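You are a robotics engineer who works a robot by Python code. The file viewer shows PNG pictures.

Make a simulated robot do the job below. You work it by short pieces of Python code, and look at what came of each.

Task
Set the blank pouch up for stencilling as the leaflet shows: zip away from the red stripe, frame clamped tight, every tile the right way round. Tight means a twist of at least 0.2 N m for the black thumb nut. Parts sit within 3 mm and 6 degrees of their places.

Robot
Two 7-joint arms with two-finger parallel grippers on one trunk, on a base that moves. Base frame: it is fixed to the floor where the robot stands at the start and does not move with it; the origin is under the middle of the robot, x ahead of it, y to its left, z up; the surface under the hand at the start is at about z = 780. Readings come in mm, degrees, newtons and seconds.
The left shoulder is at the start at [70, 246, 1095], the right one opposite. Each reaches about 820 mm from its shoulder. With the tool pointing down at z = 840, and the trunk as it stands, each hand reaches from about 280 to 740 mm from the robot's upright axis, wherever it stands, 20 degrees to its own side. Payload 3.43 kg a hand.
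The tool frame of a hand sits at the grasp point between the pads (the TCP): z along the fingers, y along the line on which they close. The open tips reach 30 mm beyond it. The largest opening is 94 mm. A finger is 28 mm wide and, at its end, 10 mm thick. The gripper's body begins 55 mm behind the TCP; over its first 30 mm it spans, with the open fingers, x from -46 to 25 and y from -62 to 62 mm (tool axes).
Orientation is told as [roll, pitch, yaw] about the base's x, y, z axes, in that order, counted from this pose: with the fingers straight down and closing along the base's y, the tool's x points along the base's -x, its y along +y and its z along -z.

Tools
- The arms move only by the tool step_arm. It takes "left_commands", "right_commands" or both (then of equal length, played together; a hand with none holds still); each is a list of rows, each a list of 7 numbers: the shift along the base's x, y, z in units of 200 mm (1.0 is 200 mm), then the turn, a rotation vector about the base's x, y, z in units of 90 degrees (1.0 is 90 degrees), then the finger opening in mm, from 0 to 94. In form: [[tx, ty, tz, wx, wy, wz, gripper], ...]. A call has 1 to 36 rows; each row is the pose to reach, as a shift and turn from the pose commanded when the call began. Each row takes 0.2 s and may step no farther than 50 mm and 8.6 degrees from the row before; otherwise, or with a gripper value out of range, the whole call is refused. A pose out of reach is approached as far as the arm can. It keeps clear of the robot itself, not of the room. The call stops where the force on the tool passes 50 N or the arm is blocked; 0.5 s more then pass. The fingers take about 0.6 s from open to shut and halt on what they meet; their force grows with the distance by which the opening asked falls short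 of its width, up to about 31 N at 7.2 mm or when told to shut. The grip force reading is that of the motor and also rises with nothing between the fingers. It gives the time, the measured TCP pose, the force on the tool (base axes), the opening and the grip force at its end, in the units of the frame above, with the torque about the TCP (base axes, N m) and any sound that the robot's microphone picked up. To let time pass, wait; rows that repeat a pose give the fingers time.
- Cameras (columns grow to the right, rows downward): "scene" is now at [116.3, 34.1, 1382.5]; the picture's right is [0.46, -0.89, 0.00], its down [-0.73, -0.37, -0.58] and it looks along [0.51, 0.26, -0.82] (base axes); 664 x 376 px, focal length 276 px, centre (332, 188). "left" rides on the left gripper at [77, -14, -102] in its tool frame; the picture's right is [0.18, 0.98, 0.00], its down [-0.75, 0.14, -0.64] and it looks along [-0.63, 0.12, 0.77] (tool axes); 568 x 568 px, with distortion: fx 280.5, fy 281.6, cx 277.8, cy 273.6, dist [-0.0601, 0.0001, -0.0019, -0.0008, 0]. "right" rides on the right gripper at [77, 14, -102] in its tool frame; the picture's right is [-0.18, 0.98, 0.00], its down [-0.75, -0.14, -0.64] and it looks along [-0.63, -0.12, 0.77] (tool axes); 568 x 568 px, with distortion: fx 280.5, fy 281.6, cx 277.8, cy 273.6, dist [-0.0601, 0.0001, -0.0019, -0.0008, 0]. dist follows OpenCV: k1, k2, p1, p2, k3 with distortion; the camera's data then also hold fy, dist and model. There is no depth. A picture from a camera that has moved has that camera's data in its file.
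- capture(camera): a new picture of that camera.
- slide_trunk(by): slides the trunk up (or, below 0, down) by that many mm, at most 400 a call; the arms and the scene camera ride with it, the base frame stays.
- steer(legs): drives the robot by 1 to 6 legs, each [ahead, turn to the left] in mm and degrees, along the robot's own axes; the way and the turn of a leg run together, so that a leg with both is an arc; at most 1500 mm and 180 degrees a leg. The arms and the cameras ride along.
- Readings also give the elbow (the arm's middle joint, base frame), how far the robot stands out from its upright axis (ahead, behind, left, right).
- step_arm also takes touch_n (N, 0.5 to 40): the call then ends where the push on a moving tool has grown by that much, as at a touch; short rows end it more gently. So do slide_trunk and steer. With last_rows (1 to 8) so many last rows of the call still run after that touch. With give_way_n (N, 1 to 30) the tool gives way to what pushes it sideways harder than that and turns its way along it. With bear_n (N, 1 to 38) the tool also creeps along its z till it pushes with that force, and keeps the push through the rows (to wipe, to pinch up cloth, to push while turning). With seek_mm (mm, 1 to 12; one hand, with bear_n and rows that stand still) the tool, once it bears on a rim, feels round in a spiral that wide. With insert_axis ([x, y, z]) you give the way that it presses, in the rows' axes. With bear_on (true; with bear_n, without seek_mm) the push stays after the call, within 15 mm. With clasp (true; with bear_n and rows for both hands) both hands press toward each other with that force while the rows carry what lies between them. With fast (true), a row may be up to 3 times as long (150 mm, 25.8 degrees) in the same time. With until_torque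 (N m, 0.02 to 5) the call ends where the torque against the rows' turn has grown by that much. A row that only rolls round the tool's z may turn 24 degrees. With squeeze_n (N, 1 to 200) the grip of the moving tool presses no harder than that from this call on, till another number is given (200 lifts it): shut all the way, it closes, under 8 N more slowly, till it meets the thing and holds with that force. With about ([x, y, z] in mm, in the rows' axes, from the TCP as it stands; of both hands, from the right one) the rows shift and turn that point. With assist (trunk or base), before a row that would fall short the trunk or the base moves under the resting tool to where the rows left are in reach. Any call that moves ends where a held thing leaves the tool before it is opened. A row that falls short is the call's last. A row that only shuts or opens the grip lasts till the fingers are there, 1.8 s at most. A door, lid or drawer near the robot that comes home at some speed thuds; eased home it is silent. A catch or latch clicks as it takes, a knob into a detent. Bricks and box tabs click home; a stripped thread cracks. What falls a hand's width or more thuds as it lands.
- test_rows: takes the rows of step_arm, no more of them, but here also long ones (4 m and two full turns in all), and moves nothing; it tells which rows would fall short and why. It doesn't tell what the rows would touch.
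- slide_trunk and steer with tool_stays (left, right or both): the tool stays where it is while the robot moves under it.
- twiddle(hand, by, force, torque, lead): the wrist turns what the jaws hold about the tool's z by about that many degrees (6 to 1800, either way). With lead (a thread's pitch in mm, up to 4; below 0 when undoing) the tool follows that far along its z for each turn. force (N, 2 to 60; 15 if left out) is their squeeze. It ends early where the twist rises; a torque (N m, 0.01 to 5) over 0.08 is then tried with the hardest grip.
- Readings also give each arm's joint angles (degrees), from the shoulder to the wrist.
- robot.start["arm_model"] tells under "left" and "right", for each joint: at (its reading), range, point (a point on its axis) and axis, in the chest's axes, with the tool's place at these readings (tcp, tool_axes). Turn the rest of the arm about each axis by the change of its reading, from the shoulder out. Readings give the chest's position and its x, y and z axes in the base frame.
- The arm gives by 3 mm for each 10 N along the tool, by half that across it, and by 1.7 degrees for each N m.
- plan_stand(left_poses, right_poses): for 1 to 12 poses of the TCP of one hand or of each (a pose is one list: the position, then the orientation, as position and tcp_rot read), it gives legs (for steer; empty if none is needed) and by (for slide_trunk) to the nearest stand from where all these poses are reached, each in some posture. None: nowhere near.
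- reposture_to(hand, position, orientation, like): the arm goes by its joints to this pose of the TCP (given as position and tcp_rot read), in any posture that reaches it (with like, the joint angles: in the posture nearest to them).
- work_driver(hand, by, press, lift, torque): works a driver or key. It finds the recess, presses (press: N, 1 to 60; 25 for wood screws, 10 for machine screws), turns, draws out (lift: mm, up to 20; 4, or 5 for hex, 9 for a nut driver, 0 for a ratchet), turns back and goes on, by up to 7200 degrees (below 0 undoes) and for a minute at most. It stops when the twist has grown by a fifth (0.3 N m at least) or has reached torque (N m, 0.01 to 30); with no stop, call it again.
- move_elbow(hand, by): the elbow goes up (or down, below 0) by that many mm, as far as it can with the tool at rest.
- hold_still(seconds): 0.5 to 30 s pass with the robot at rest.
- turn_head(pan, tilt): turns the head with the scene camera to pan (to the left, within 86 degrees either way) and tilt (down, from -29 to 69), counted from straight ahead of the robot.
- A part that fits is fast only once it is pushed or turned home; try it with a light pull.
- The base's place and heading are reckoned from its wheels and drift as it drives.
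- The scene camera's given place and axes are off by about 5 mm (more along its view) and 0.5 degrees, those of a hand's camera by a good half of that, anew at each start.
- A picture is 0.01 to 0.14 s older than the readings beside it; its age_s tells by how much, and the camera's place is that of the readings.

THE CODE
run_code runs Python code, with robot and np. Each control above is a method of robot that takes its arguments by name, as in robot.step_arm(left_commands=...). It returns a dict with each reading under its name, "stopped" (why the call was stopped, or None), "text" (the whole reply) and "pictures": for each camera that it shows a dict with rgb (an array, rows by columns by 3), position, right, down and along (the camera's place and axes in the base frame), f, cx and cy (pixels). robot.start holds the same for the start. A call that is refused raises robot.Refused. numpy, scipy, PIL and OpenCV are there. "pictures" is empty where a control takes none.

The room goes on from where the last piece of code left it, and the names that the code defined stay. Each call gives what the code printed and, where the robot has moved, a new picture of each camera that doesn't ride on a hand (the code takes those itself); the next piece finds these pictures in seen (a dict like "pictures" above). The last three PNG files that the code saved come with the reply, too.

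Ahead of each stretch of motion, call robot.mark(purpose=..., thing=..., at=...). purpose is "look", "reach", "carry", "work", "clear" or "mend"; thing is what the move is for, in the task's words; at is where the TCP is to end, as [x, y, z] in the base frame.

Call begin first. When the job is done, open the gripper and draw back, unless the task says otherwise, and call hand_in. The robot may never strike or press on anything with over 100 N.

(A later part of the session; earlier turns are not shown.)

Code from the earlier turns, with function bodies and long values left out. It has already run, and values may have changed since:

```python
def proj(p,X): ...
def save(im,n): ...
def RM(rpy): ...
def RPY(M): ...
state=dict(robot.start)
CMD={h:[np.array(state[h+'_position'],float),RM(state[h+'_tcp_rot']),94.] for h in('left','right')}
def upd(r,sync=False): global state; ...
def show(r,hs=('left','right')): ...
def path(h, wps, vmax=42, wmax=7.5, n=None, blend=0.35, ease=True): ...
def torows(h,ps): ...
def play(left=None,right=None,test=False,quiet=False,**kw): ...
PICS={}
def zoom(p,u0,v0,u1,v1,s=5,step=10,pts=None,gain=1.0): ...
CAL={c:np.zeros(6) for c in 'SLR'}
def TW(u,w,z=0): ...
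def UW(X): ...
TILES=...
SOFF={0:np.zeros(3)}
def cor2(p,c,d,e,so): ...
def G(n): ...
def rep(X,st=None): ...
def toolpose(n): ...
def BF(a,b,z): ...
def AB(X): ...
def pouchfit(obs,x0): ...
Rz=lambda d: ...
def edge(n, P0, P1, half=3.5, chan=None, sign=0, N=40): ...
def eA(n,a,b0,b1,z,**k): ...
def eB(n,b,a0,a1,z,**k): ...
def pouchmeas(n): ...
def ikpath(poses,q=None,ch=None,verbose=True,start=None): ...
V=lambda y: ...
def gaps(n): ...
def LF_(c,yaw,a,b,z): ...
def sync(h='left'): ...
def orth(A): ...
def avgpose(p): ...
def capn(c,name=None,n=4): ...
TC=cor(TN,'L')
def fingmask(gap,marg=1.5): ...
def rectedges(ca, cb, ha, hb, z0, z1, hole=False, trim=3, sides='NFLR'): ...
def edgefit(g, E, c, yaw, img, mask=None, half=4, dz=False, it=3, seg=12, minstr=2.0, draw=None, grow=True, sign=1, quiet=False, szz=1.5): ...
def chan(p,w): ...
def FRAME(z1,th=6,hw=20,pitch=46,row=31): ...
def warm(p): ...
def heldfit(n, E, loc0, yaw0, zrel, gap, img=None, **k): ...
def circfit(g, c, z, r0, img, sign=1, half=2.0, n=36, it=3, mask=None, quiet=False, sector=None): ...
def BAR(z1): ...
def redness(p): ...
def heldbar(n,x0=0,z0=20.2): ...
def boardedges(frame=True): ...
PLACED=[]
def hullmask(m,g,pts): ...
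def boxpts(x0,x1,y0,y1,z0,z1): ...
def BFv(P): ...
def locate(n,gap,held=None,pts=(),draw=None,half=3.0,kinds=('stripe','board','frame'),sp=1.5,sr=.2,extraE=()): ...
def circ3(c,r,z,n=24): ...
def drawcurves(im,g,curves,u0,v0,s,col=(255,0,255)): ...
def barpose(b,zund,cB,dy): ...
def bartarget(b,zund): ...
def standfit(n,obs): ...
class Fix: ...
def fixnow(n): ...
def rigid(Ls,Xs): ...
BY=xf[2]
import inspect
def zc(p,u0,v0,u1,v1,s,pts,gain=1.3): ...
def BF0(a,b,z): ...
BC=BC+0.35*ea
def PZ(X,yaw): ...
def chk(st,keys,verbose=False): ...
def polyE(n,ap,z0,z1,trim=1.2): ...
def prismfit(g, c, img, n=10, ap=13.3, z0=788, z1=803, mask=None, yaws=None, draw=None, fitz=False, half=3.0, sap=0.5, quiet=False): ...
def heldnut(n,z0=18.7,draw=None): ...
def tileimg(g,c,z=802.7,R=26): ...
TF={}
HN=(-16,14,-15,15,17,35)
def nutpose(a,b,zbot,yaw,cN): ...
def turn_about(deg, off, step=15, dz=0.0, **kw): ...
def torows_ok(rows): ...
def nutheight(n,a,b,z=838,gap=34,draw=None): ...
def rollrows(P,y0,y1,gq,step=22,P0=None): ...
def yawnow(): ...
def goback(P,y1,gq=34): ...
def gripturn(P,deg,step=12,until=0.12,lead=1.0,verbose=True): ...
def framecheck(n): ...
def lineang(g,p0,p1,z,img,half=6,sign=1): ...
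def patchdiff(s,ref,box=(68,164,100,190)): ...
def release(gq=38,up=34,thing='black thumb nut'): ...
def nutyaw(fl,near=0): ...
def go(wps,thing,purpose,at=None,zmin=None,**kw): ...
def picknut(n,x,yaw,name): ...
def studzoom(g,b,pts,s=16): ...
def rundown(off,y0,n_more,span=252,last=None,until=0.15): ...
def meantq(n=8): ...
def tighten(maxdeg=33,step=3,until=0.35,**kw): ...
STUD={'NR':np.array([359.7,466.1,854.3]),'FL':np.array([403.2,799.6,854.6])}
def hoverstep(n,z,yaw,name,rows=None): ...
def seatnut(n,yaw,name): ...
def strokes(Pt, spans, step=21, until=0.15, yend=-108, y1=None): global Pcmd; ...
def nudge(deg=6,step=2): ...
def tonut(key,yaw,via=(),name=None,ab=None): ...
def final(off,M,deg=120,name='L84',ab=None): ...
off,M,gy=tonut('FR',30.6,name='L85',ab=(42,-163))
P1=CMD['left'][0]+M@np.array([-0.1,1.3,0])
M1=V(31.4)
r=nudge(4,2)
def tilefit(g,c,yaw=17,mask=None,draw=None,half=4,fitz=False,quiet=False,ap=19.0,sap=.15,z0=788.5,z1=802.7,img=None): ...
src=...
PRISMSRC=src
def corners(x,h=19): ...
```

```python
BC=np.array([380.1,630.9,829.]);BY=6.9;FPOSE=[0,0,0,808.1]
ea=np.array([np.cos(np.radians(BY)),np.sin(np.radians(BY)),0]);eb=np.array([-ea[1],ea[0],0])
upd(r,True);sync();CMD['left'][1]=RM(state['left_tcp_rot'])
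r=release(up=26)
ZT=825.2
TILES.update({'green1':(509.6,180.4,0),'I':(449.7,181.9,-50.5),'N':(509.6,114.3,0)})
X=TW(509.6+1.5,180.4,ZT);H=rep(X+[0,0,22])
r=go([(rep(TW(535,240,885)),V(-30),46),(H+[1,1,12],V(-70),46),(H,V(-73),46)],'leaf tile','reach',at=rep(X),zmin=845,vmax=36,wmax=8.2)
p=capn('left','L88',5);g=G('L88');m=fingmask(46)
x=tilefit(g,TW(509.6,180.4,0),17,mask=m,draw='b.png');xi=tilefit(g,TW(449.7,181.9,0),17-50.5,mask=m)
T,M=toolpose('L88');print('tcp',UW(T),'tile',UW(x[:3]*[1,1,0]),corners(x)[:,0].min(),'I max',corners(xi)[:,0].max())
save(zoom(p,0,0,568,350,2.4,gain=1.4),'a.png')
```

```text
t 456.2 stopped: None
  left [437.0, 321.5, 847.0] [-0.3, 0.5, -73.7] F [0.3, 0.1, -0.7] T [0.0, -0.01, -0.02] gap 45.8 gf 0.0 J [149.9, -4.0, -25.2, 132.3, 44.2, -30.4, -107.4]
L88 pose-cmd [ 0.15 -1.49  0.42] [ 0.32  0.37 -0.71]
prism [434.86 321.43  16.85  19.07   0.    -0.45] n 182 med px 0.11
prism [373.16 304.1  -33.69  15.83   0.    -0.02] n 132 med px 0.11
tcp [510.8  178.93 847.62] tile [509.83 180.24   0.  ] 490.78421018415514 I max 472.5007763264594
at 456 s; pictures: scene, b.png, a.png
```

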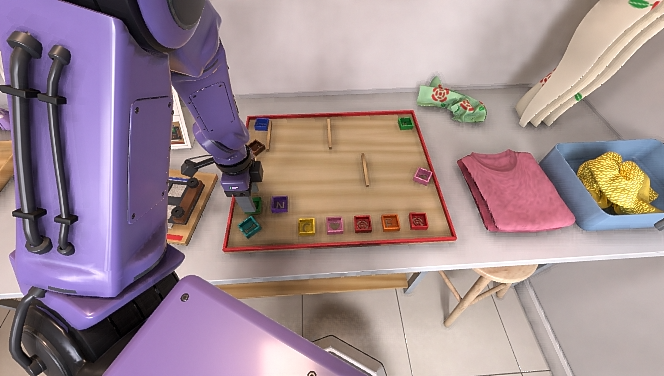

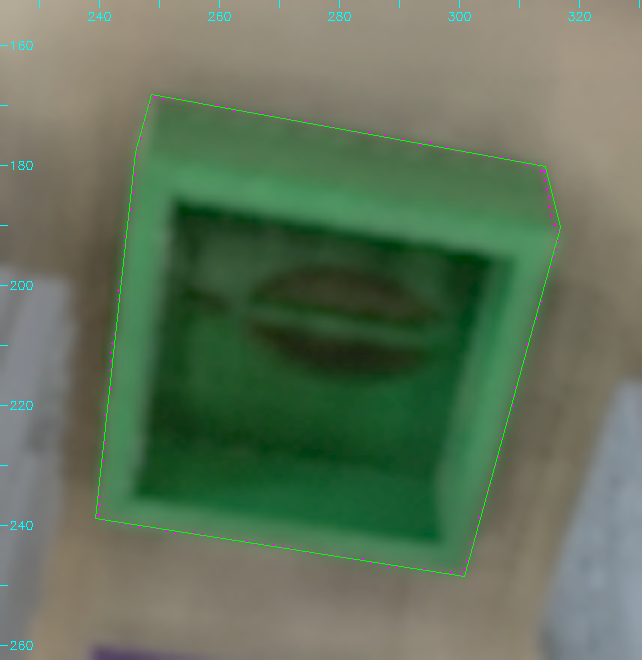

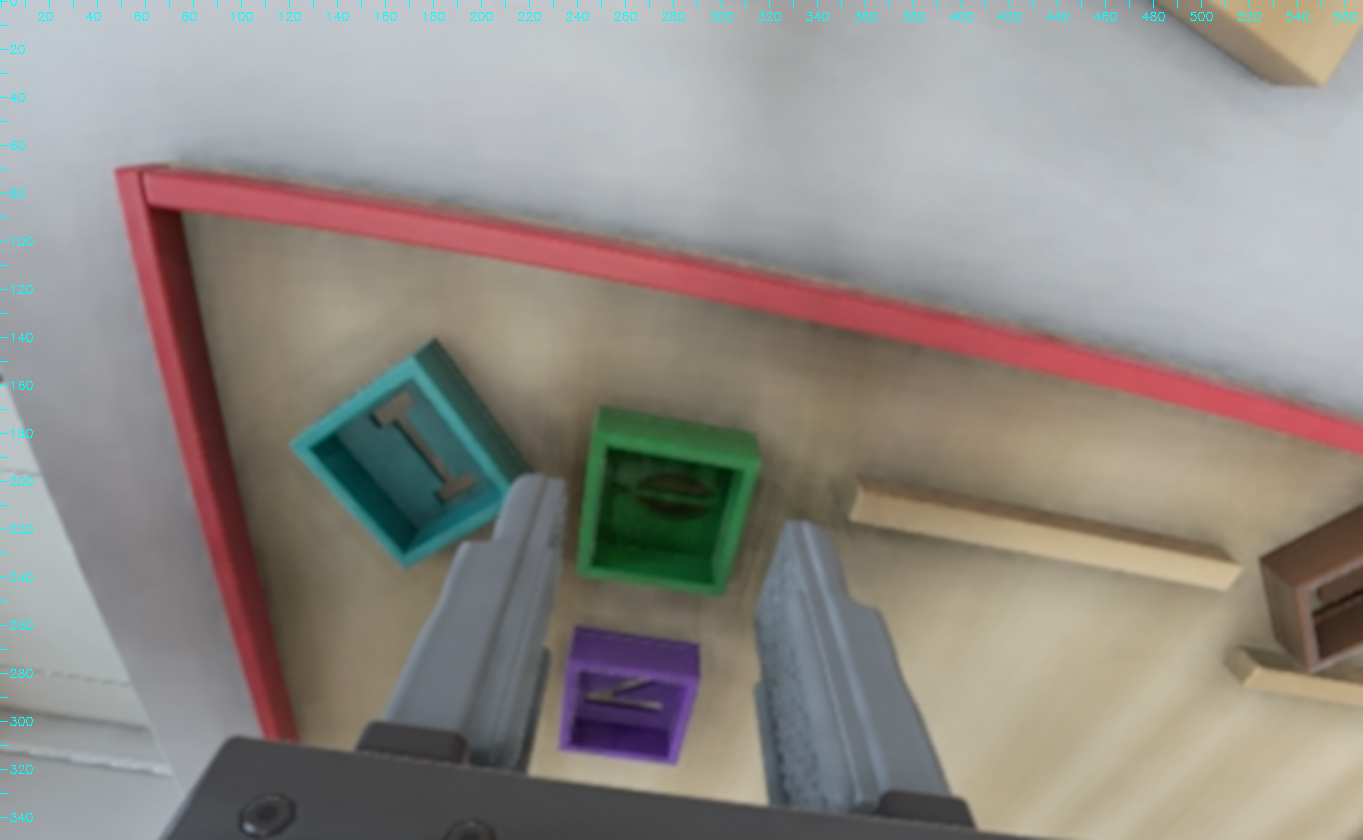

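```python
FL_=np.diag([-1.,1,-1])
def toolcam(p):
    g=dict(TC);g['rgb']=p['rgb']
    for k in('position','right','down','along'): g[k]=FL_@np.array(TC[k])
    return g
def heldtile(n,zt,gap,draw=None,img=None,x0=(0,0)):
    g=toolcam(PICS[n]);m=fingmask(gap,1.0)
    if img is None: img=-(g['rgb'].astype(np.float32)@TCOL.astype(np.float32))
    x=prismfit(g,[-x0[0],x0[1]],img,n=4,ap=19.0,z0=-zt-14.3,z1=-zt,mask=m,draw=draw,half=3,sz0=.05,sap=.03,quiet=True,yaw0=1e-6)
    c=FL_@np.r_[x[:2],-zt];print('tile in tool',c,'yaw',round(x[2],2),'ap',round(x[3],2));return c,x[2]
def tilecol(g,c,z=802.7):
    a=g['rgb'].astype(np.float32);t=np.linspace(0,6.28,80)
    def samp(r,zz):
        q=proj(g,np.c_[c[0]+r*np.cos(t),c[1]+r*np.sin(t),np.full(80,zz)]).round().astype(int);q=q[(q.min(1)>=0)&(q.max(1)<568)];return a[q[:,1],q[:,0]]
    ct=np.median(np.r_[samp(15,z),samp(17,z)],0);cb=np.median(np.r_[samp(32,788),samp(36,788)],0);cb/=np.linalg.norm(cb)
    w=ct-(ct@cb)*cb;return w/np.linalg.norm(w)
def picktile(n,x,yaw,name,gq=46,bias=0.,bx=0.):
    global TCOL
    TCOL=tilecol(G(n),x);fx=fixnow(n);fx.dp[2]=(fx.dp[2]-1.2)/2;Mx=V(yaw)
    P1,M1=fx(np.r_[x[:2],ZT]+bias*Mx[:,1]+bx*Mx[:,0],Mx);d=P1-CMD['left'][0];print(d);assert -38<d[2]<-12 and np.linalg.norm(d[:2])<9
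    r=play(left=path('left',[(P1+[0,0,11],M1,gq),(P1,M1,gq)],vmax=9,blend=.15),touch_n=4);assert not r['stopped']
    P2=P1-bias*Mx[:,1];r=play(left=[(P2,M1,0)]);assert 35<r['left_finger_gap']<40
    p=capn('left',name,4);T,M=toolpose(name);zt=T[2]-802.8
    return heldtile(name,zt,r['left_finger_gap'],draw='b.png')
cT,yT=picktile('L88',x,x[2]-90,'L89',gq=44,bias=1.0)
```

```text
[ -0.35   1.26 -22.81]
t 457.7 stopped: None
  left [436.2, 323.6, 825.6] [0.1, -0.2, -73.2] F [0.7, -0.3, -0.2] T [-0.01, 0.03, 0.0] gap 44.6 gf 0.0 J [146.3, -0.6, -24.4, 131.4, 46.1, -25.6, -111.9]
t 458.4 stopped: None
  left [435.0, 322.2, 826.3] [0.2, -0.2, -73.2] F [1.4, 0.1, 0.4] T [0.01, 0.01, 0.0] gap 37.2 gf 31.4 J [146.4, -0.5, -24.4, 131.6, 46.0, -25.4, -112.0]
L89 pose-cmd [ 0.58 -1.43  1.76] [ 0.17  0.19 -0.8 ]
tile in tool [-0.5  -0.02 23.36] yaw -0.07 ap 19.07
at 458 s; pictures: scene, b.png
```

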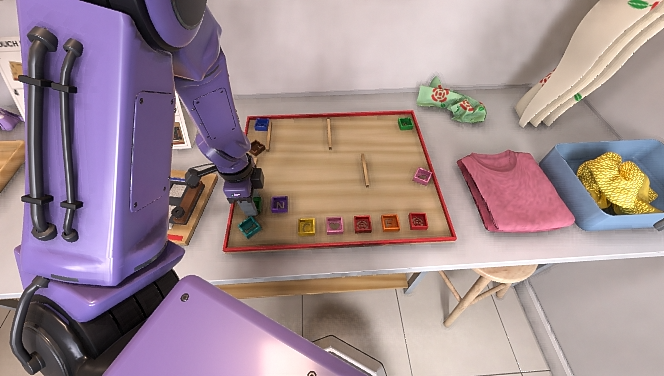

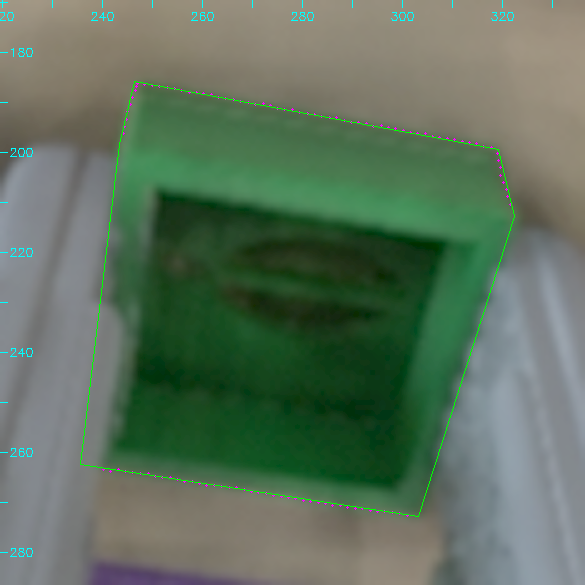

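```python
HT=(-22,22,-21,21,20,41)
def tilepose(a,b,zbot,yaw):
    Mx=V(yaw-yT);return BF(a,b,zbot)-Mx@np.array([cT[0],cT[1],cT[2]+14.8]),Mx
def tilenow(n,half=3.5,draw=None,kinds=('frame',)):
    T,M=locate(n,37.2,held=HT,kinds=kinds,half=half,sp=2.5,sr=.25,draw=draw);c=AB(T+M@[cT[0],cT[1],cT[2]+14.8]);print('tile bottom',c,'yaw',round((RPY(M)[2]+yT-BY+45)%90-45,2));return c
def carrytile(thing,a,b,yaw,via,name,lift=32):
    P0,M0,_=CMD['left'];Pn,Mn=tilepose(a,b,814.5,yaw);Pn=rep(Pn)
    robot.mark(purpose='carry',thing=thing,at=(Pn-[0,0,12]).tolist())
    r=play(left=path('left',[(P0+[0,0,lift],M0,0)],vmax=22),quiet=True)
    wps=[(rep(v),V(y),0) for v,y in via]+[(Pn+[0,0,30],Mn,0),(Pn,Mn,0)]
    rows=path('left',wps,vmax=42,wmax=8,blend=.3)
    for q in rows:   # keep the tile over the clamps and the other tiles
        c=AB(q[0]);zb=q[0][2]-38.5
        if abs(c[0])<90 and 122<abs(c[1])<210 and abs(c[1]-b)>7: assert zb>838,(c,zb)
        if abs(c[0])<90 and abs(c[1])<210 and np.hypot(c[0]-a,c[1]-b)>7: assert zb>821,(c,zb)
    t=robot.test_rows(left_commands=torows('left',rows))['text'];assert 'every row' in t,t
    r=play(left=rows);p=capn('left',name,5)
    return tilenow(name,half=4.5,draw='a.png')
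c=carrytile('leaf tile',31,-115,BY-90,[(TW(525,225,886),-75),(TW(550,330,889),-81)],'L90')
_=heldtile('L90',cT[2],37.2,draw='b.png')
```

```text
t 461.7 stopped: None
  left [425.8, 521.2, 853.7] [-0.4, 0.3, -83.6] F [-0.4, -0.1, -0.1] T [0.01, 0.0, 0.01] gap 37.2 gf 31.3 J [149.7, 20.1, -50.9, 114.6, 30.9, -38.6, -131.6]
L90 pose-cmd [ 0.84 -0.84  1.88] [ 0.27  0.48 -0.57]
L90 perr [-2.26 -0.6  -0.03 -0.09  0.32  0.12] grow [0.   0.   0.74] n [ 0  0 49] med [0.3] tcp in board [  30.16 -115.39  854.32] yaw -90.44
tile bottom [  30.06 -115.69  816.16] yaw -0.51
tile in tool [-0.6   0.37 23.36] yaw -0.1 ap 19.45
at 462 s; pictures: scene, a.png, b.png
```

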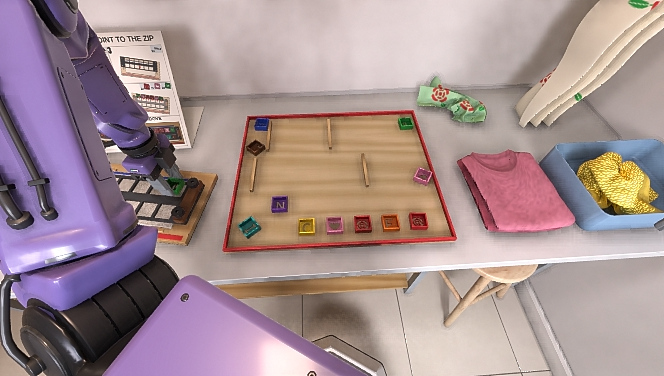

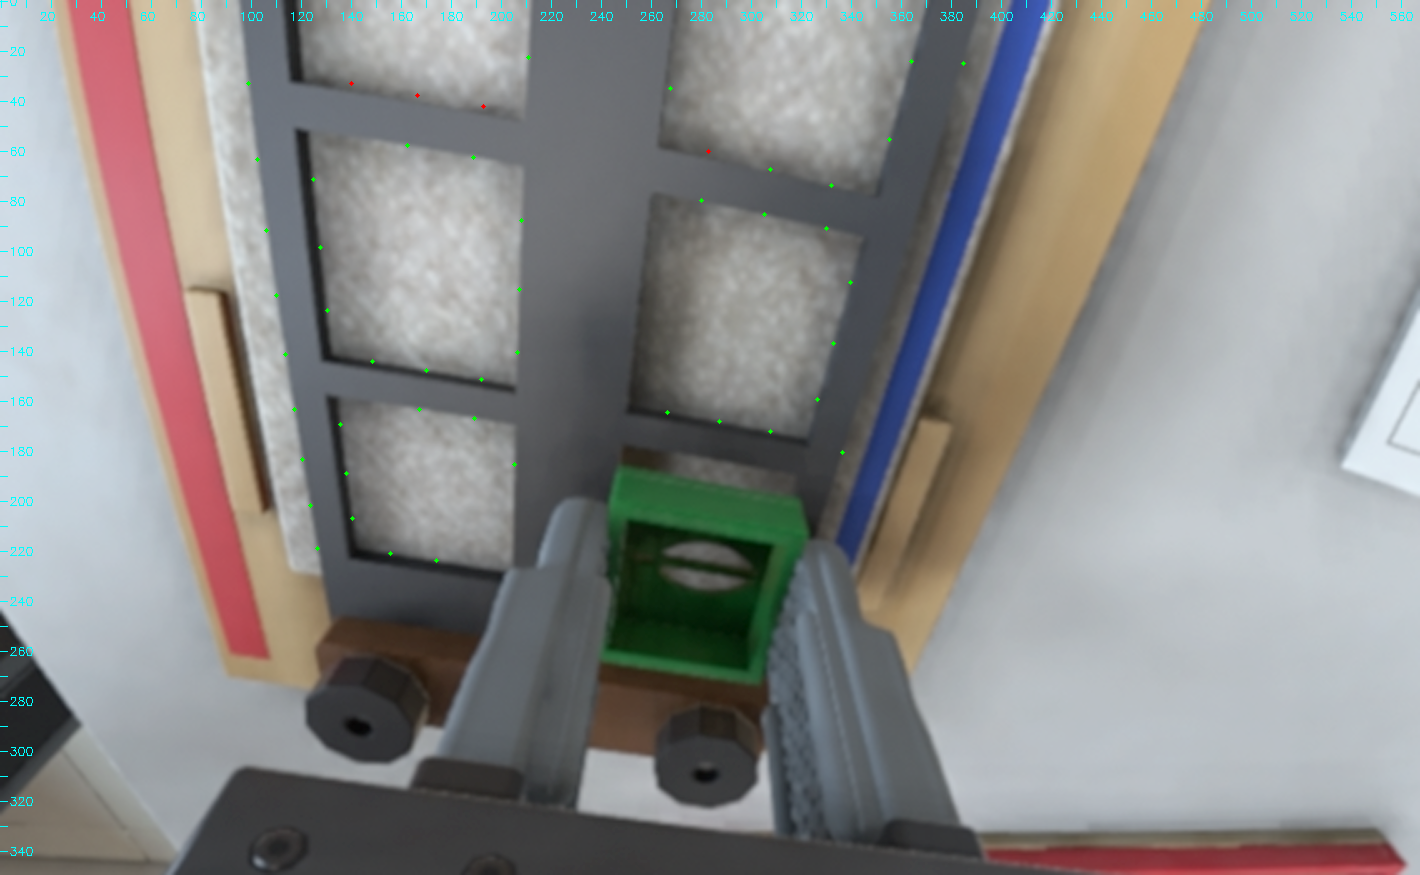

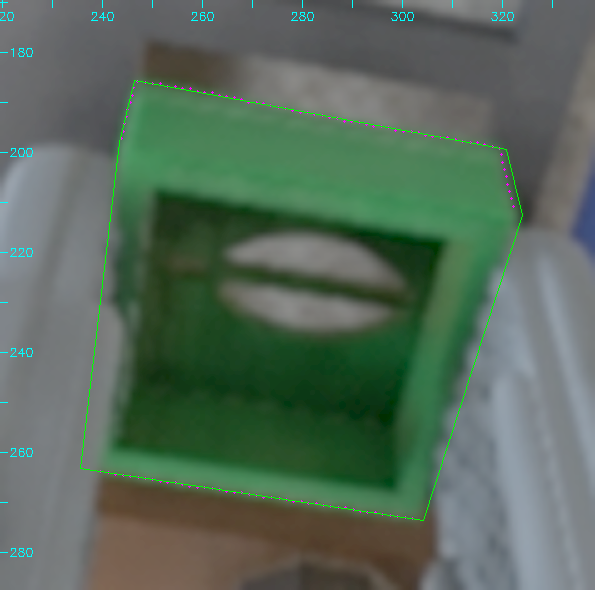

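```python
def tilestep(n,a,b,z,yaw,name,gain=1.0,zoomit=True):
    fx=fixnow(n);P1,M1=fx(*tilepose(a,b,z,yaw));d=P1-CMD['left'][0];d[:2]*=gain;P1=CMD['left'][0]+d;print(d);assert -12<d[2]<1.5 and np.linalg.norm(d[:2])<7
    rows=[(CMD['left'][0]+d*[1,1,.55],M1,0),(P1,M1,0)] if d[2]<-2.5 else [(P1,M1,0)]
    r=play(left=rows,touch_n=3.5);p=capn('left',name,5);c=tilenow(name)
    if zoomit:
        g=G(name);s=np.linspace(-20,20,21);pts=[proj(g,BF(a+u,b+v,FPOSE[3])) for t in s for u,v in((t,20),(t,-20),(20,t),(-20,t))]
        save(zc(g,225,165,340,285,7,pts),'b.png')
    return c
c=tilestep('L90',31,-115,810.0,BY-90,'L91',gain=.8)
```

```text
[ 0.6   0.79 -6.17]
t 462.6 stopped: None
  left [424.7, 521.3, 847.4] [0.1, -0.1, -83.3] F [0.2, -0.7, 0.5] T [-0.02, -0.02, 0.04] gap 37.2 gf 30.6 J [149.6, 21.5, -50.7, 114.4, 30.8, -37.5, -132.2]
L91 pose-cmd [-0.68 -0.49  1.31] [ 0.14  0.12 -0.73]
L91 perr [-2.5  -0.42  0.28 -0.12  0.6   0.1 ] grow [0.  0.  0.8] n [ 0  0 49] med [0.34] tcp in board [  29.84 -114.47  847.49] yaw -89.89
tile bottom [  30.19 -115.08  809.34] yaw 0.04
at 463 s; pictures: scene, b.png
```

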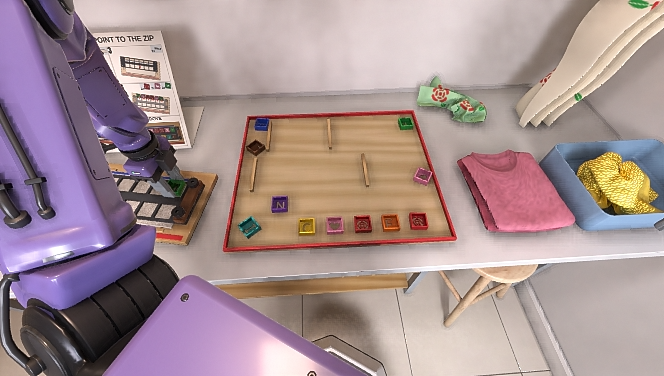

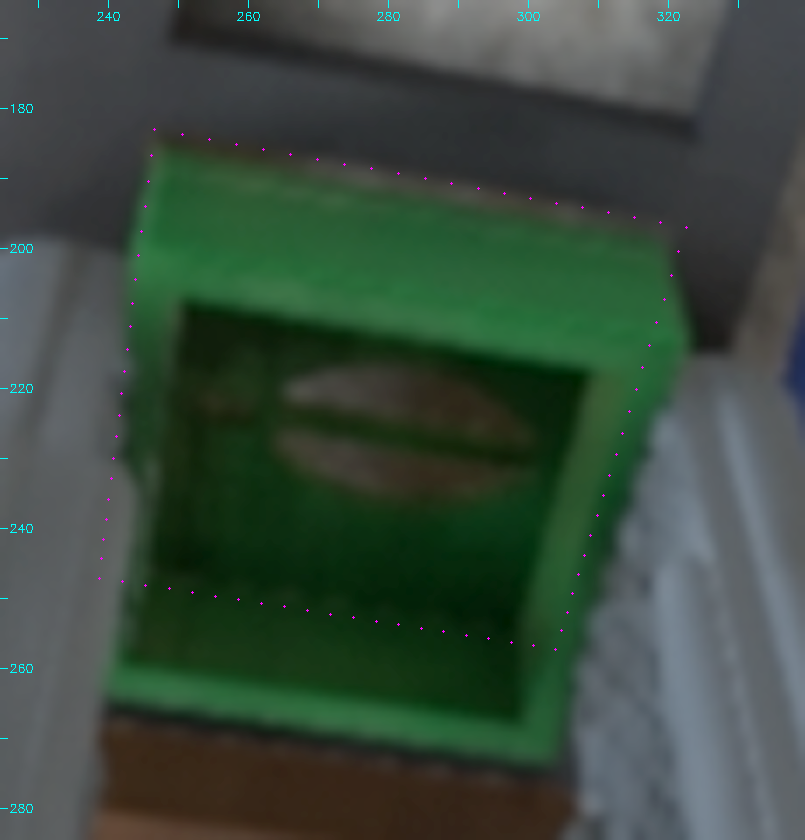

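```python
import io,contextlib
def tiledown(n,a,b,yaw,name):
    fx=fixnow(n);T,M=toolpose(n);z=(T+M@[cT[0],cT[1],cT[2]+14.8])[2]
    P1,M1=fx(*tilepose(a,b,z,yaw));d=P1-CMD['left'][0];print(d);assert np.linalg.norm(d)<2.5
    rows=([(P1,M1,0)] if np.linalg.norm(d)>.35 else [])+[(P1-[0,0,(z-800.3)*k/5],M1,0) for k in range(1,6)]
    with contextlib.redirect_stdout(io.StringIO()): r=play(left=rows,touch_n=3.5,quiet=True)
    show(r,['left']);p=capn('left',name,5);c=tilenow(name);g=G(name);save(zoom(p,200,150,360,300,5.5,gain=1.4),'b.png');heldtile(name,cT[2],37.2);return c
c=tiledown('L91',31,-115,BY-90,'L92')
```

```text
[1.17 0.11 0.  ]
t 464.6 stopped: stopped in row 6 (left hand): the force on the tool changed by as much as was asked; the commanded pose now lies on the row's line, as far along as the tool got
  left [427.1, 523.1, 841.1] [-0.5, 0.0, -83.3] F [-0.7, 0.1, -0.4] T [0.0, 0.0, -0.05] gap 37.2 gf 31.1 J [148.4, 22.4, -49.9, 113.6, 30.5, -37.2, -131.7]
L92 pose-cmd [-0.61 -0.97 -0.21] [-0.12  0.    0.03]
L92 perr [-2.69 -0.46  0.54 -0.1   0.42  0.19] grow [0.   0.   0.81] n [ 0  0 49] med [0.34] tcp in board [  31.17 -114.67  840.34] yaw -90.09
tile bottom [  31.1  -115.25  802.19] yaw -0.15
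tile in tool [-1.43 -0.34 23.36] yaw 0.17 ap 18.7
at 465 s; pictures: scene, b.png
```

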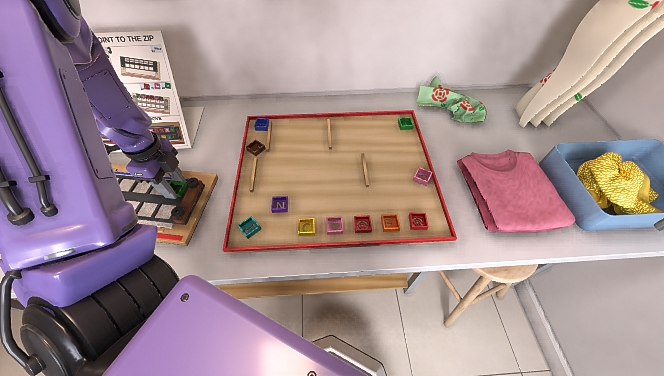

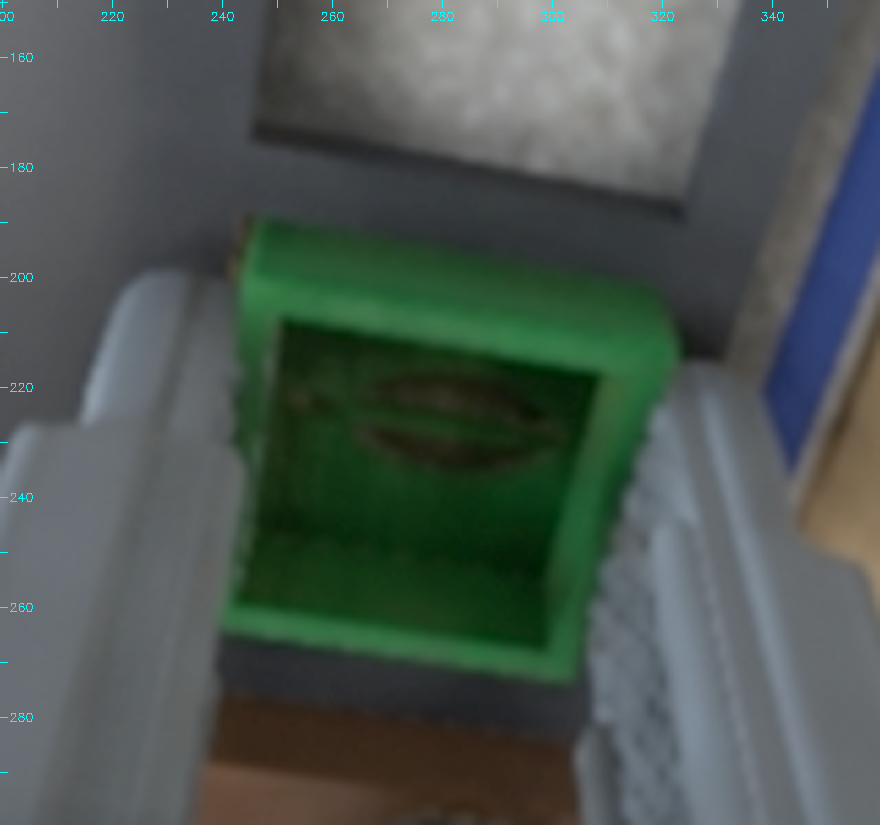

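```python
DONE={}
def totile(thing,c,yaw,via,name,gq=47,prev=None,hz=24,up=44):
    P0,M0,g0=CMD['left']
    if prev:
        robot.mark(purpose='clear',thing=prev,at=(P0+[0,0,up]).tolist());play(left=[(P0,M0,45)],quiet=True)
    X=np.r_[c[:2],ZT];H=rep(X+[0,0,hz])
    rows=path('left',[(P0+[0,0,up],M0,46)]+[(rep(v),V(y),gq) for v,y in via]+[(H+[0,0,14],V(yaw),gq),(H,V(yaw),gq)],vmax=44,wmax=8.2,blend=.3)
    for q in rows:
        cc=AB(q[0]);zb=q[0][2]-30
        if np.linalg.norm(q[0][:2]-P0[:2])>5 and abs(cc[0])<100 and abs(cc[1])<215: assert zb>(839 if abs(cc[1])>120 else 823),(cc,zb)
    t=robot.test_rows(left_commands=torows('left',rows))['text'];assert 'every row' in t,t
    robot.mark(purpose='reach',thing=thing,at=rep(X).tolist())
    r=play(left=rows);p=capn('left',name,5);g=G(name)
    x=tilefit(g,c,yaw+90,mask=fingmask(gq),draw='b.png',half=5);save(zoom(p,0,0,568,350,2.4,gain=1.4),'a.png');print('tile at',UW(x[:3]*[1,1,0]))
    return x
def placed(a,b,key): PLACED.append((a-20,a+20,b-20,b+20,808,818));DONE[key]=(a,b)
placed(31,-115,'green1')
x=totile('heart tile',TF['L43','pink1'][:2],-73,[(TW(535,230,888),-79),(TW(470,30,872),-74)],'L93',prev='leaf tile')
```

```text
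t 468.2 stopped: None
  left [428.0, 113.0, 846.7] [-0.3, 0.2, -73.0] F [-0.4, 0.4, -0.4] T [-0.02, 0.08, -0.02] gap 45.9 gf 0.1 J [153.5, -12.9, 11.2, 127.2, 22.1, -29.1, -50.4]
L93 pose-cmd [-1.41 -0.7  -2.58] [0.16 0.26 0.03]
prism [429.36 113.1   17.    19.11   0.    -0.45] n 182 med px 0.13
tile at [443.67 -17.37   0.  ]
at 468 s; pictures: scene, b.png, a.png
```

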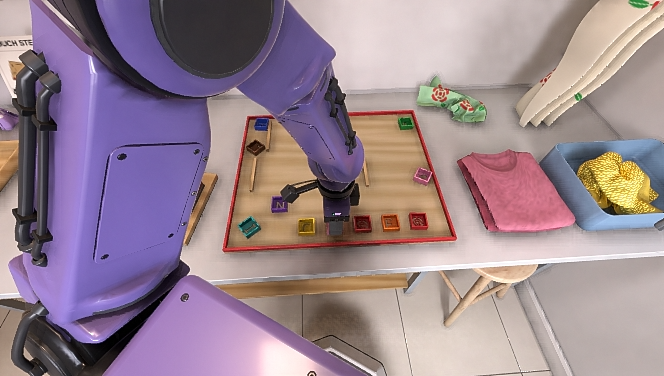

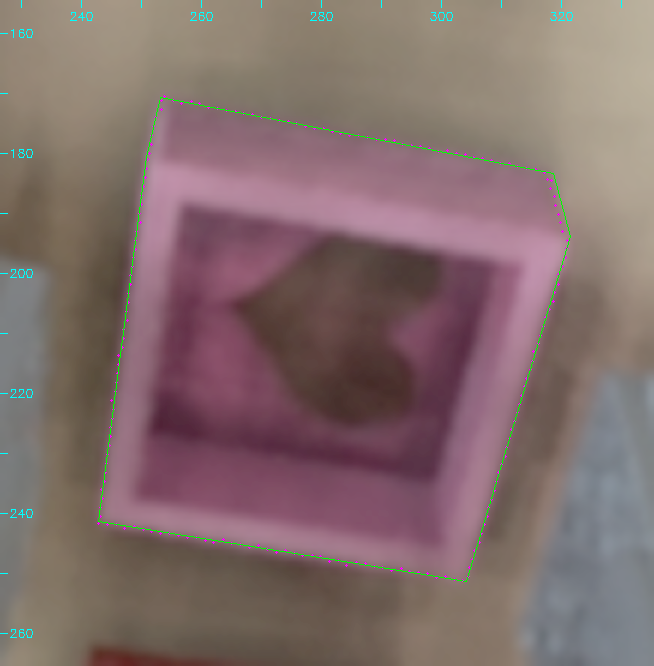

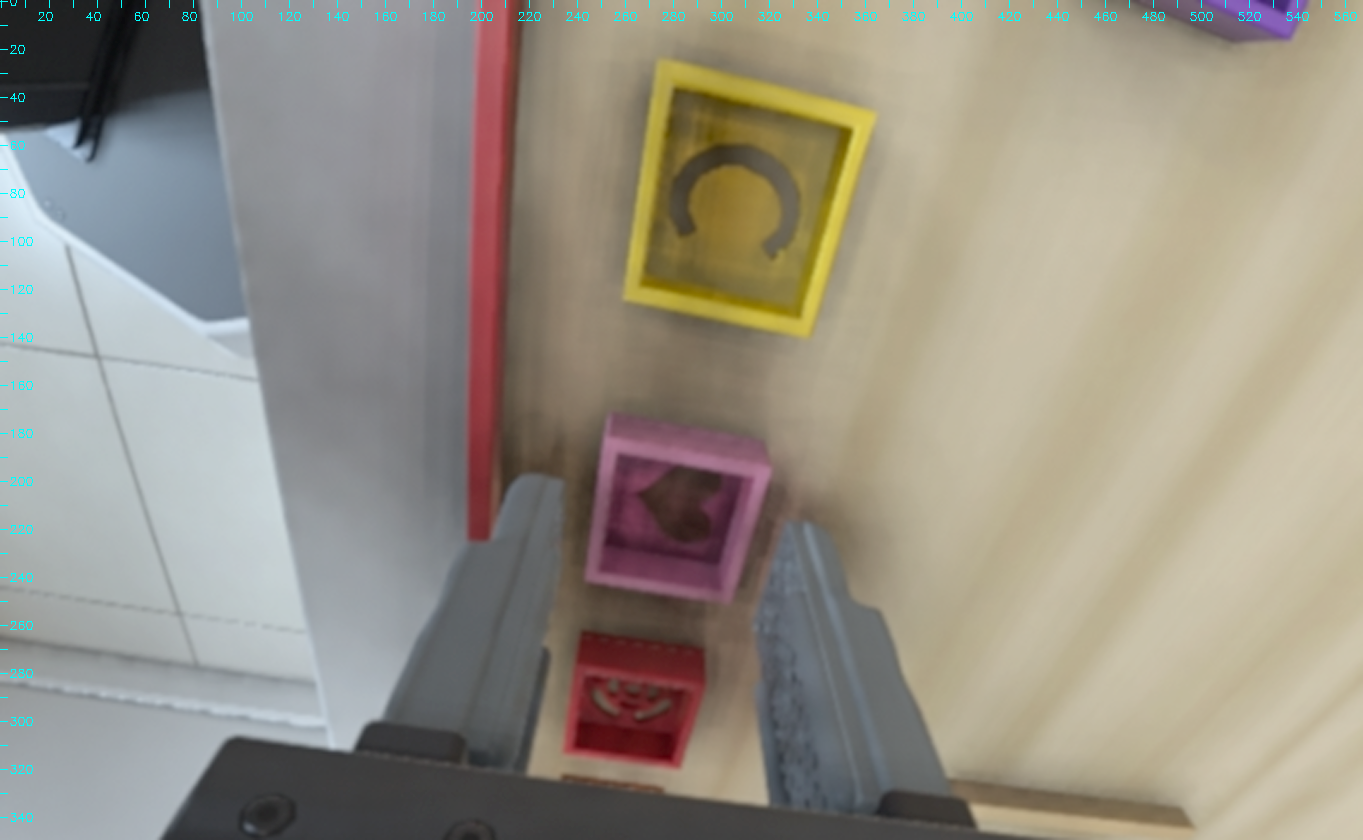

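```python
src=inspect.getsource(picktile).replace("fx.dp[2]=(fx.dp[2]-1.2)/2;","");exec(src);PICKSRC=src
cT,yT=picktile('L93',x,x[2]-90,'L94',gq=46)
c=carrytile('heart tile',31,-69,BY-90,[(TW(475,50,880),-75),(TW(545,260,892),-79),(TW(562,385,888),-82)],'L95')
```

```text
[  1.47   0.77 -21.42]
t 469.7 stopped: None
  left [432.2, 113.9, 826.9] [0.2, -0.2, -72.8] F [-0.5, 0.9, -0.2] T [0.0, 0.0, -0.03] gap 45.9 gf 0.1 J [149.3, -12.7, 10.5, 126.3, 21.0, -24.8, -52.2]
t 470.5 stopped: None
  left [429.8, 114.0, 825.9] [0.1, -0.1, -72.8] F [0.0, -0.4, 0.6] T [0.0, 0.01, -0.01] gap 36.9 gf 30.8 J [149.2, -12.8, 10.6, 126.2, 21.1, -25.0, -52.0]
L94 pose-cmd [-0.32 -1.07 -1.27] [0.11 0.14 0.12]
tile in tool [-0.13  0.1  23.71] yaw 0.77 ap 19.27
t 475.0 stopped: None
  left [420.1, 565.9, 853.2] [0.0, 0.3, -84.1] F [-0.2, -0.1, -0.3] T [0.03, -0.01, 0.01] gap 37.0 gf 31.2 J [156.1, 29.9, -53.8, 108.3, 15.8, -39.9, -124.8]
L95 pose-cmd [ 0.58 -1.26  0.1 ] [ 0.21  0.11 -0.16]
L95 perr [-1.99 -1.19  0.05 -0.17  0.31  0.1 ] grow [0.   0.   0.71] n [ 0  0 57] med [0.25] tcp in board [ 29.95 -69.83 852.56] yaw -90.85
tile bottom [ 30.21 -69.89 814.05] yaw -0.08
at 475 s; pictures: scene, b.png, a.png
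```

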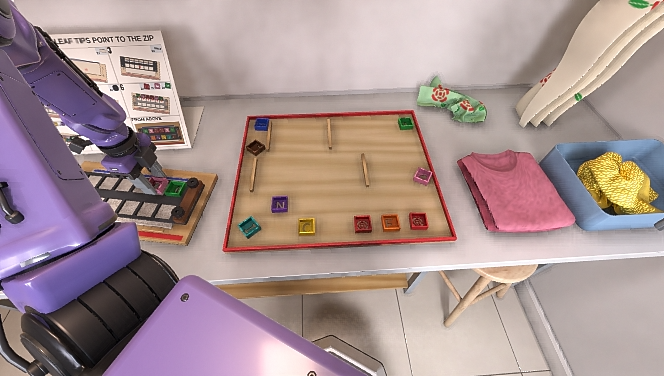

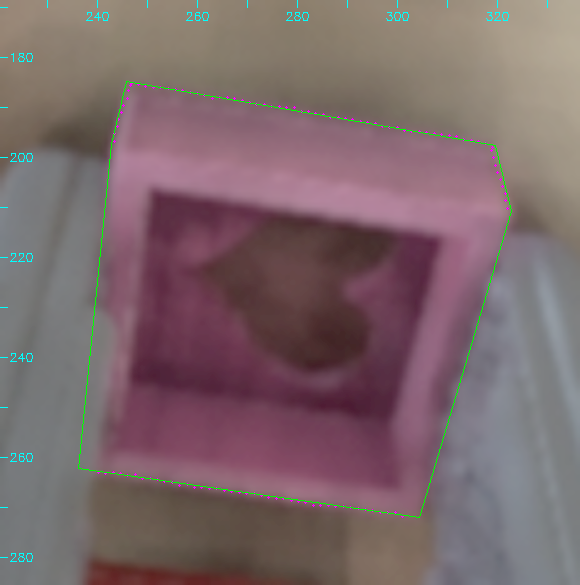

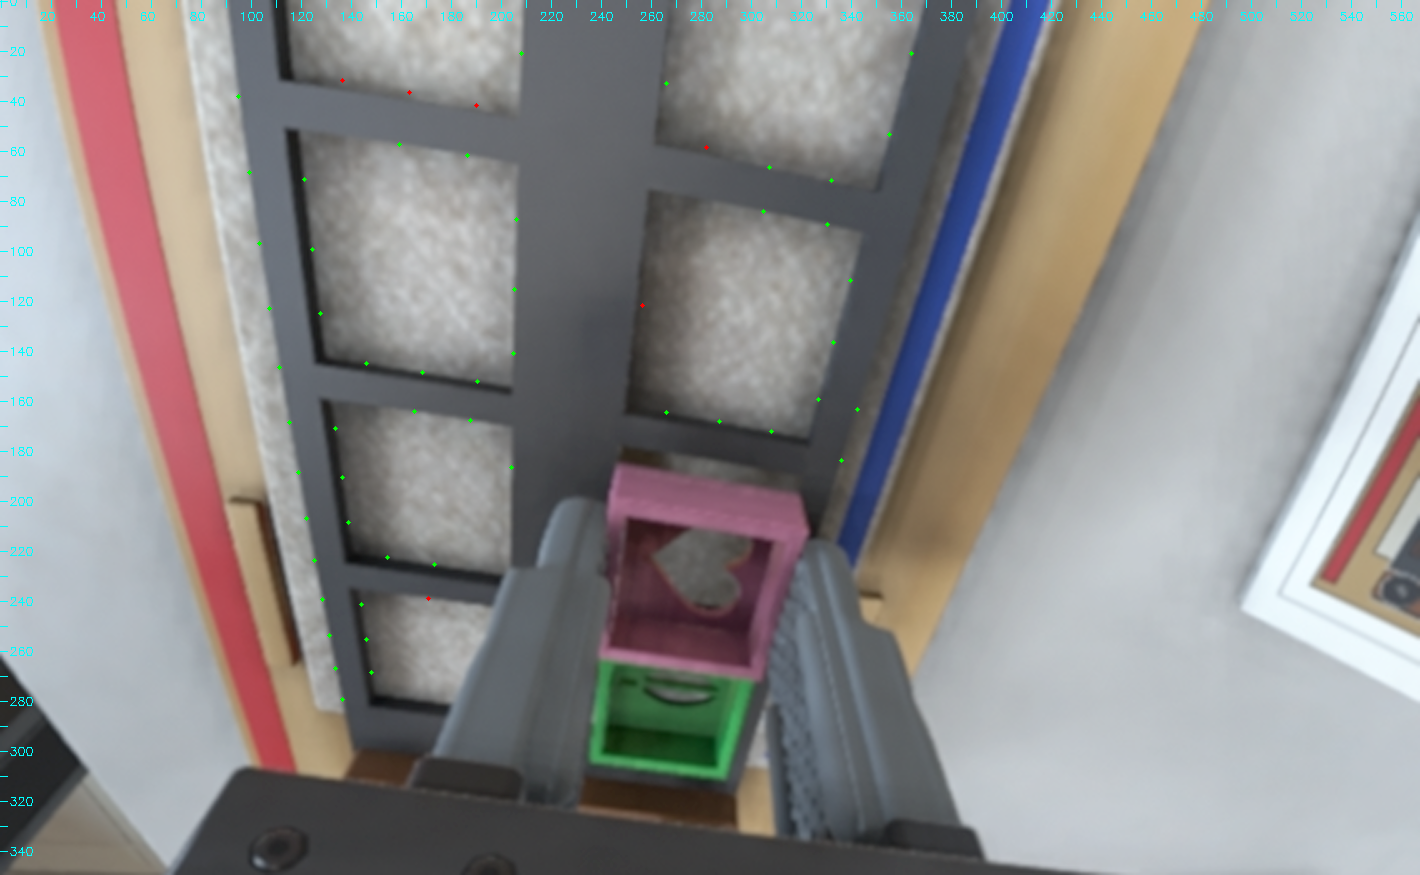

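```python
def settile(n,a,b,yaw):
    k=int(n[1:]);c=tilestep(n,a,b,810.0,yaw,'L%d'%(k+1),gain=.85,zoomit=False);k+=1
    if np.hypot(c[0]-a,c[1]-b)>1.3 or c[2]<808.6:
        c=tilestep('L%d'%k,a,b,max(809.5,min(c[2],810)),yaw,'L%d'%(k+1),gain=.8,zoomit=False);k+=1
    c=tiledown('L%d'%k,a,b,yaw,'L%d'%(k+1));print('last picture',k+1,'SEATED' if c[2]<803.6 else 'NOT SEATED');return c
c=settile('L95',31,-69,BY-90)
```

```text
[ 0.71  0.91 -4.05]
t 475.9 stopped: None
  left [418.6, 567.5, 848.0] [0.0, 0.2, -84.1] F [-0.4, 0.4, -0.1] T [0.02, -0.02, -0.02] gap 37.0 gf 30.8 J [155.7, 30.7, -53.6, 107.8, 15.6, -39.5, -124.9]
L96 pose-cmd [-0.8  -0.49 -0.74] [ 0.26 -0.15 -0.23]
L96 perr [-1.67  0.07  0.04 -0.15  0.35  0.07] grow [0.   0.   0.72] n [ 0  0 55] med [0.26] tcp in board [ 30.05 -68.93 848.46] yaw -90.8
tile bottom [ 30.33 -69.04 809.95] yaw -0.02
[0.84 0.17 0.  ]
t 477.9 stopped: stopped in row 6 (left hand): the force on the tool changed by as much as was asked; the commanded pose now lies on the row's line, as far along as the tool got
  left [421.0, 566.5, 841.4] [-0.6, 0.1, -84.1] F [-0.7, 0.5, 0.4] T [0.02, -0.05, 0.01] gap 37.0 gf 31.0 J [154.5, 31.5, -52.8, 107.2, 15.3, -39.2, -124.5]
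L97 pose-cmd [-0.49  0.01  0.34] [-0.05 -0.02  0.08]
L97 perr [-2.16 -1.34  0.35 -0.25  0.38  0.15] grow [0.   0.   0.73] n [ 0  0 55] med [0.27] tcp in board [ 30.93 -69.27 840.97] yaw -90.83
tile bottom [ 30.92 -69.49 802.46] yaw -0.05
tile in tool [-0.95 -0.12 23.71] yaw 0.89 ap 19.01
last picture 97 SEATED
at 478 s; pictures: scene, b.png
```

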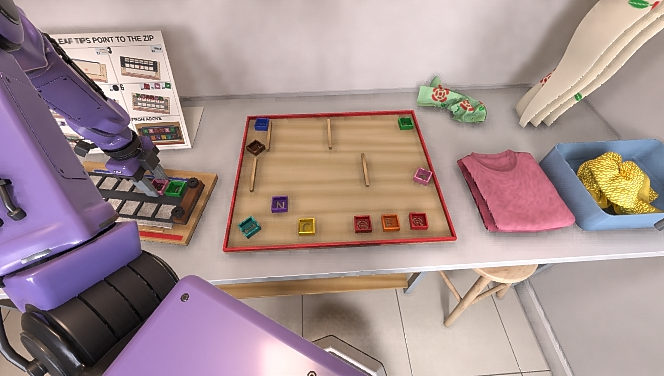

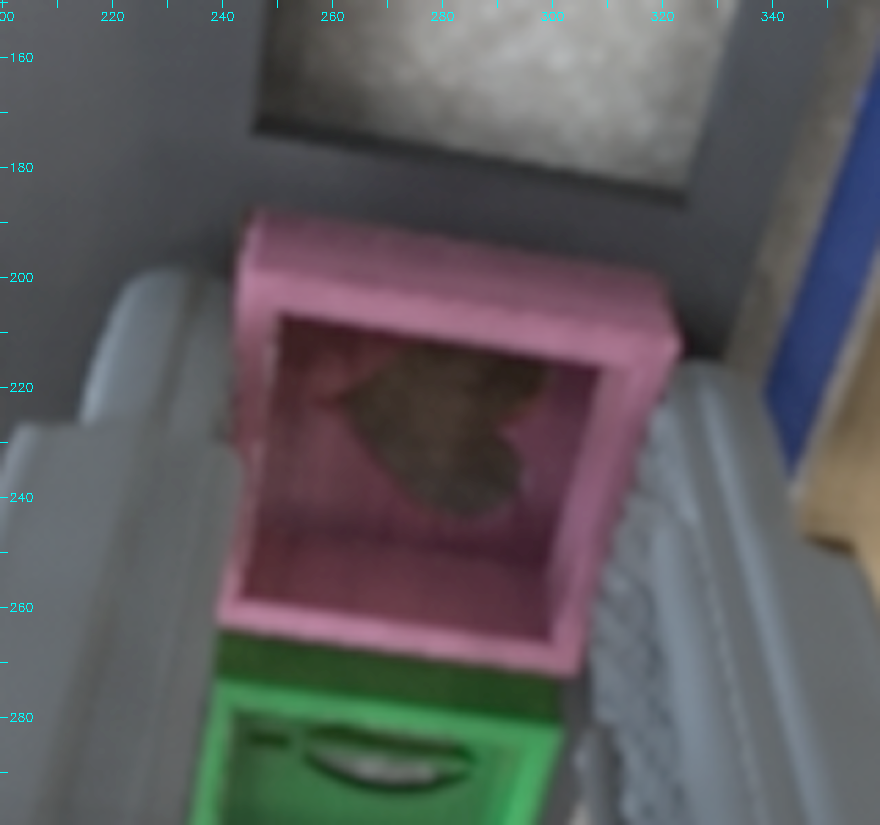

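```python
placed(31,-69,'pink1')
x=totile('rose tile',TF['L43','red1'][:2],-73,[(TW(540,230,890),-79),(TW(470,-20,872),-74)],'L98',prev='heart tile')
```

```text
t 482.1 stopped: None
  left [450.1, 51.7, 849.1] [0.0, -0.1, -72.5] F [0.3, -0.3, 0.0] T [0.05, -0.01, 0.01] gap 47.1 gf 0.0 J [148.7, -13.8, 17.4, 116.5, 13.4, -34.3, -33.3]
L98 pose-cmd [-0.33  0.82 -0.23] [-0.1  -0.1   0.36]
prism [448.78  49.23  17.23  19.16   0.    -0.45] n 178 med px 0.11
tile at [443.57 -84.13   0.  ]
at 482 s; pictures: scene, b.png, a.png
```

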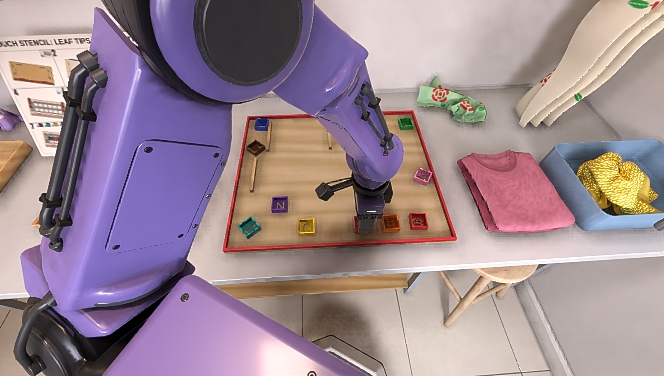

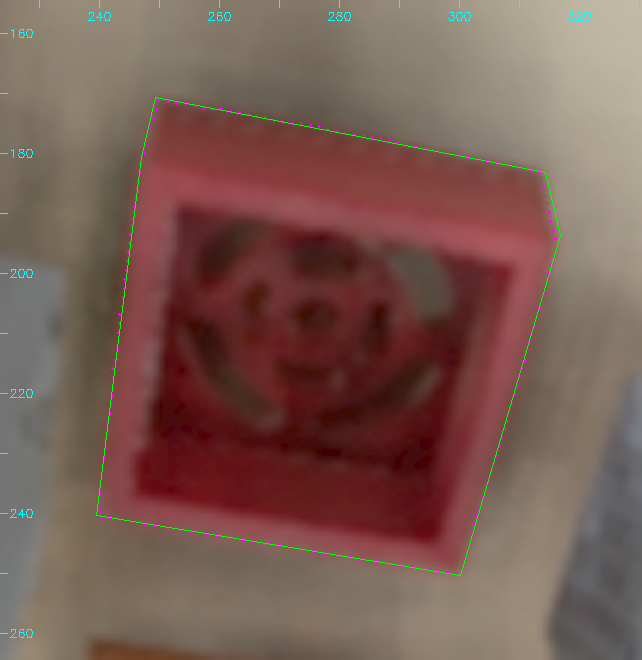

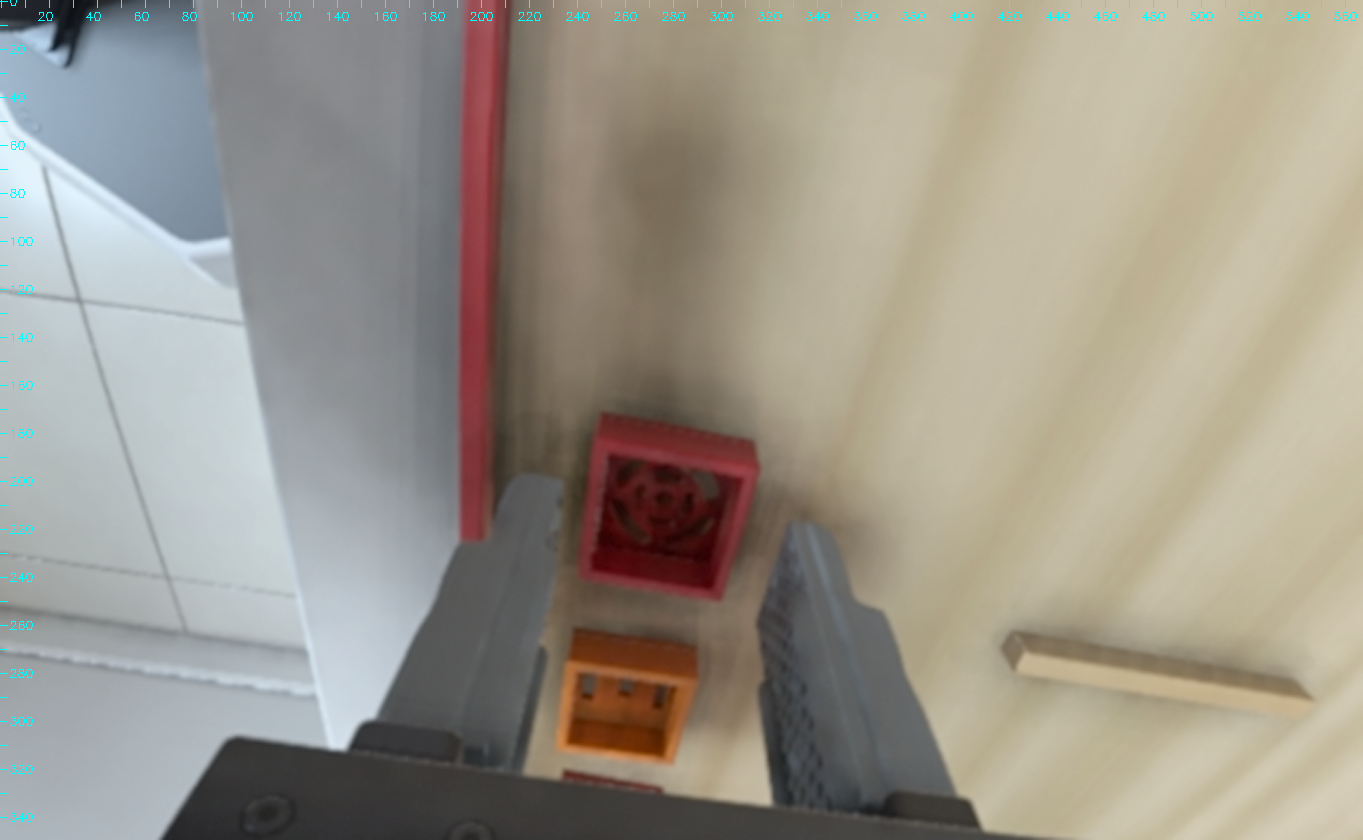

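```python
cT,yT=picktile('L98',x,x[2]-90,'L99',gq=47)
c=carrytile('rose tile',31,-23,BY-90,[(TW(475,-10,880),-75),(TW(548,260,892),-79),(TW(570,425,888),-82)],'L100')
```

```text
[  0.14  -1.34 -23.77]
t 483.8 stopped: None
  left [449.2, 50.4, 823.9] [0.0, -0.1, -72.4] F [1.1, 0.4, 0.6] T [0.0, -0.01, 0.0] gap 47.1 gf 0.1 J [144.2, -14.0, 17.3, 115.4, 9.3, -30.5, -31.3]
t 484.4 stopped: None
  left [449.2, 50.2, 823.6] [0.2, 0.0, -72.7] F [-0.2, 0.0, 0.8] T [0.03, 0.0, 0.02] gap 36.8 gf 31.0 J [144.1, -14.0, 17.4, 115.4, 9.2, -30.5, -31.4]
L99 pose-cmd [-1.1   0.58 -2.38] [-0.11 -0.22  0.39]
tile in tool [ 1.57  0.16 20.25] yaw -0.41 ap 18.98
t 489.1 stopped: None
  left [412.5, 611.1, 850.8] [0.0, 0.1, -82.3] F [0.1, -0.4, 0.2] T [0.0, 0.0, -0.01] gap 36.8 gf 30.8 J [154.6, 34.6, -57.6, 100.4, 19.8, -44.2, -128.6]
L100 pose-cmd [-0.66  0.63  1.28] [ 0.08 -0.11  0.32]
L100 perr [-1.31 -3.92  0.69 -0.99  0.14 -0.37] grow [0.   0.   0.73] n [ 0  0 61] med [0.31] tcp in board [ 29.09 -23.23 849.17] yaw -88.94
tile bottom [ 29.33 -22.23 814.1 ] yaw 0.65
at 489 s; pictures: scene, b.png, a.png
```

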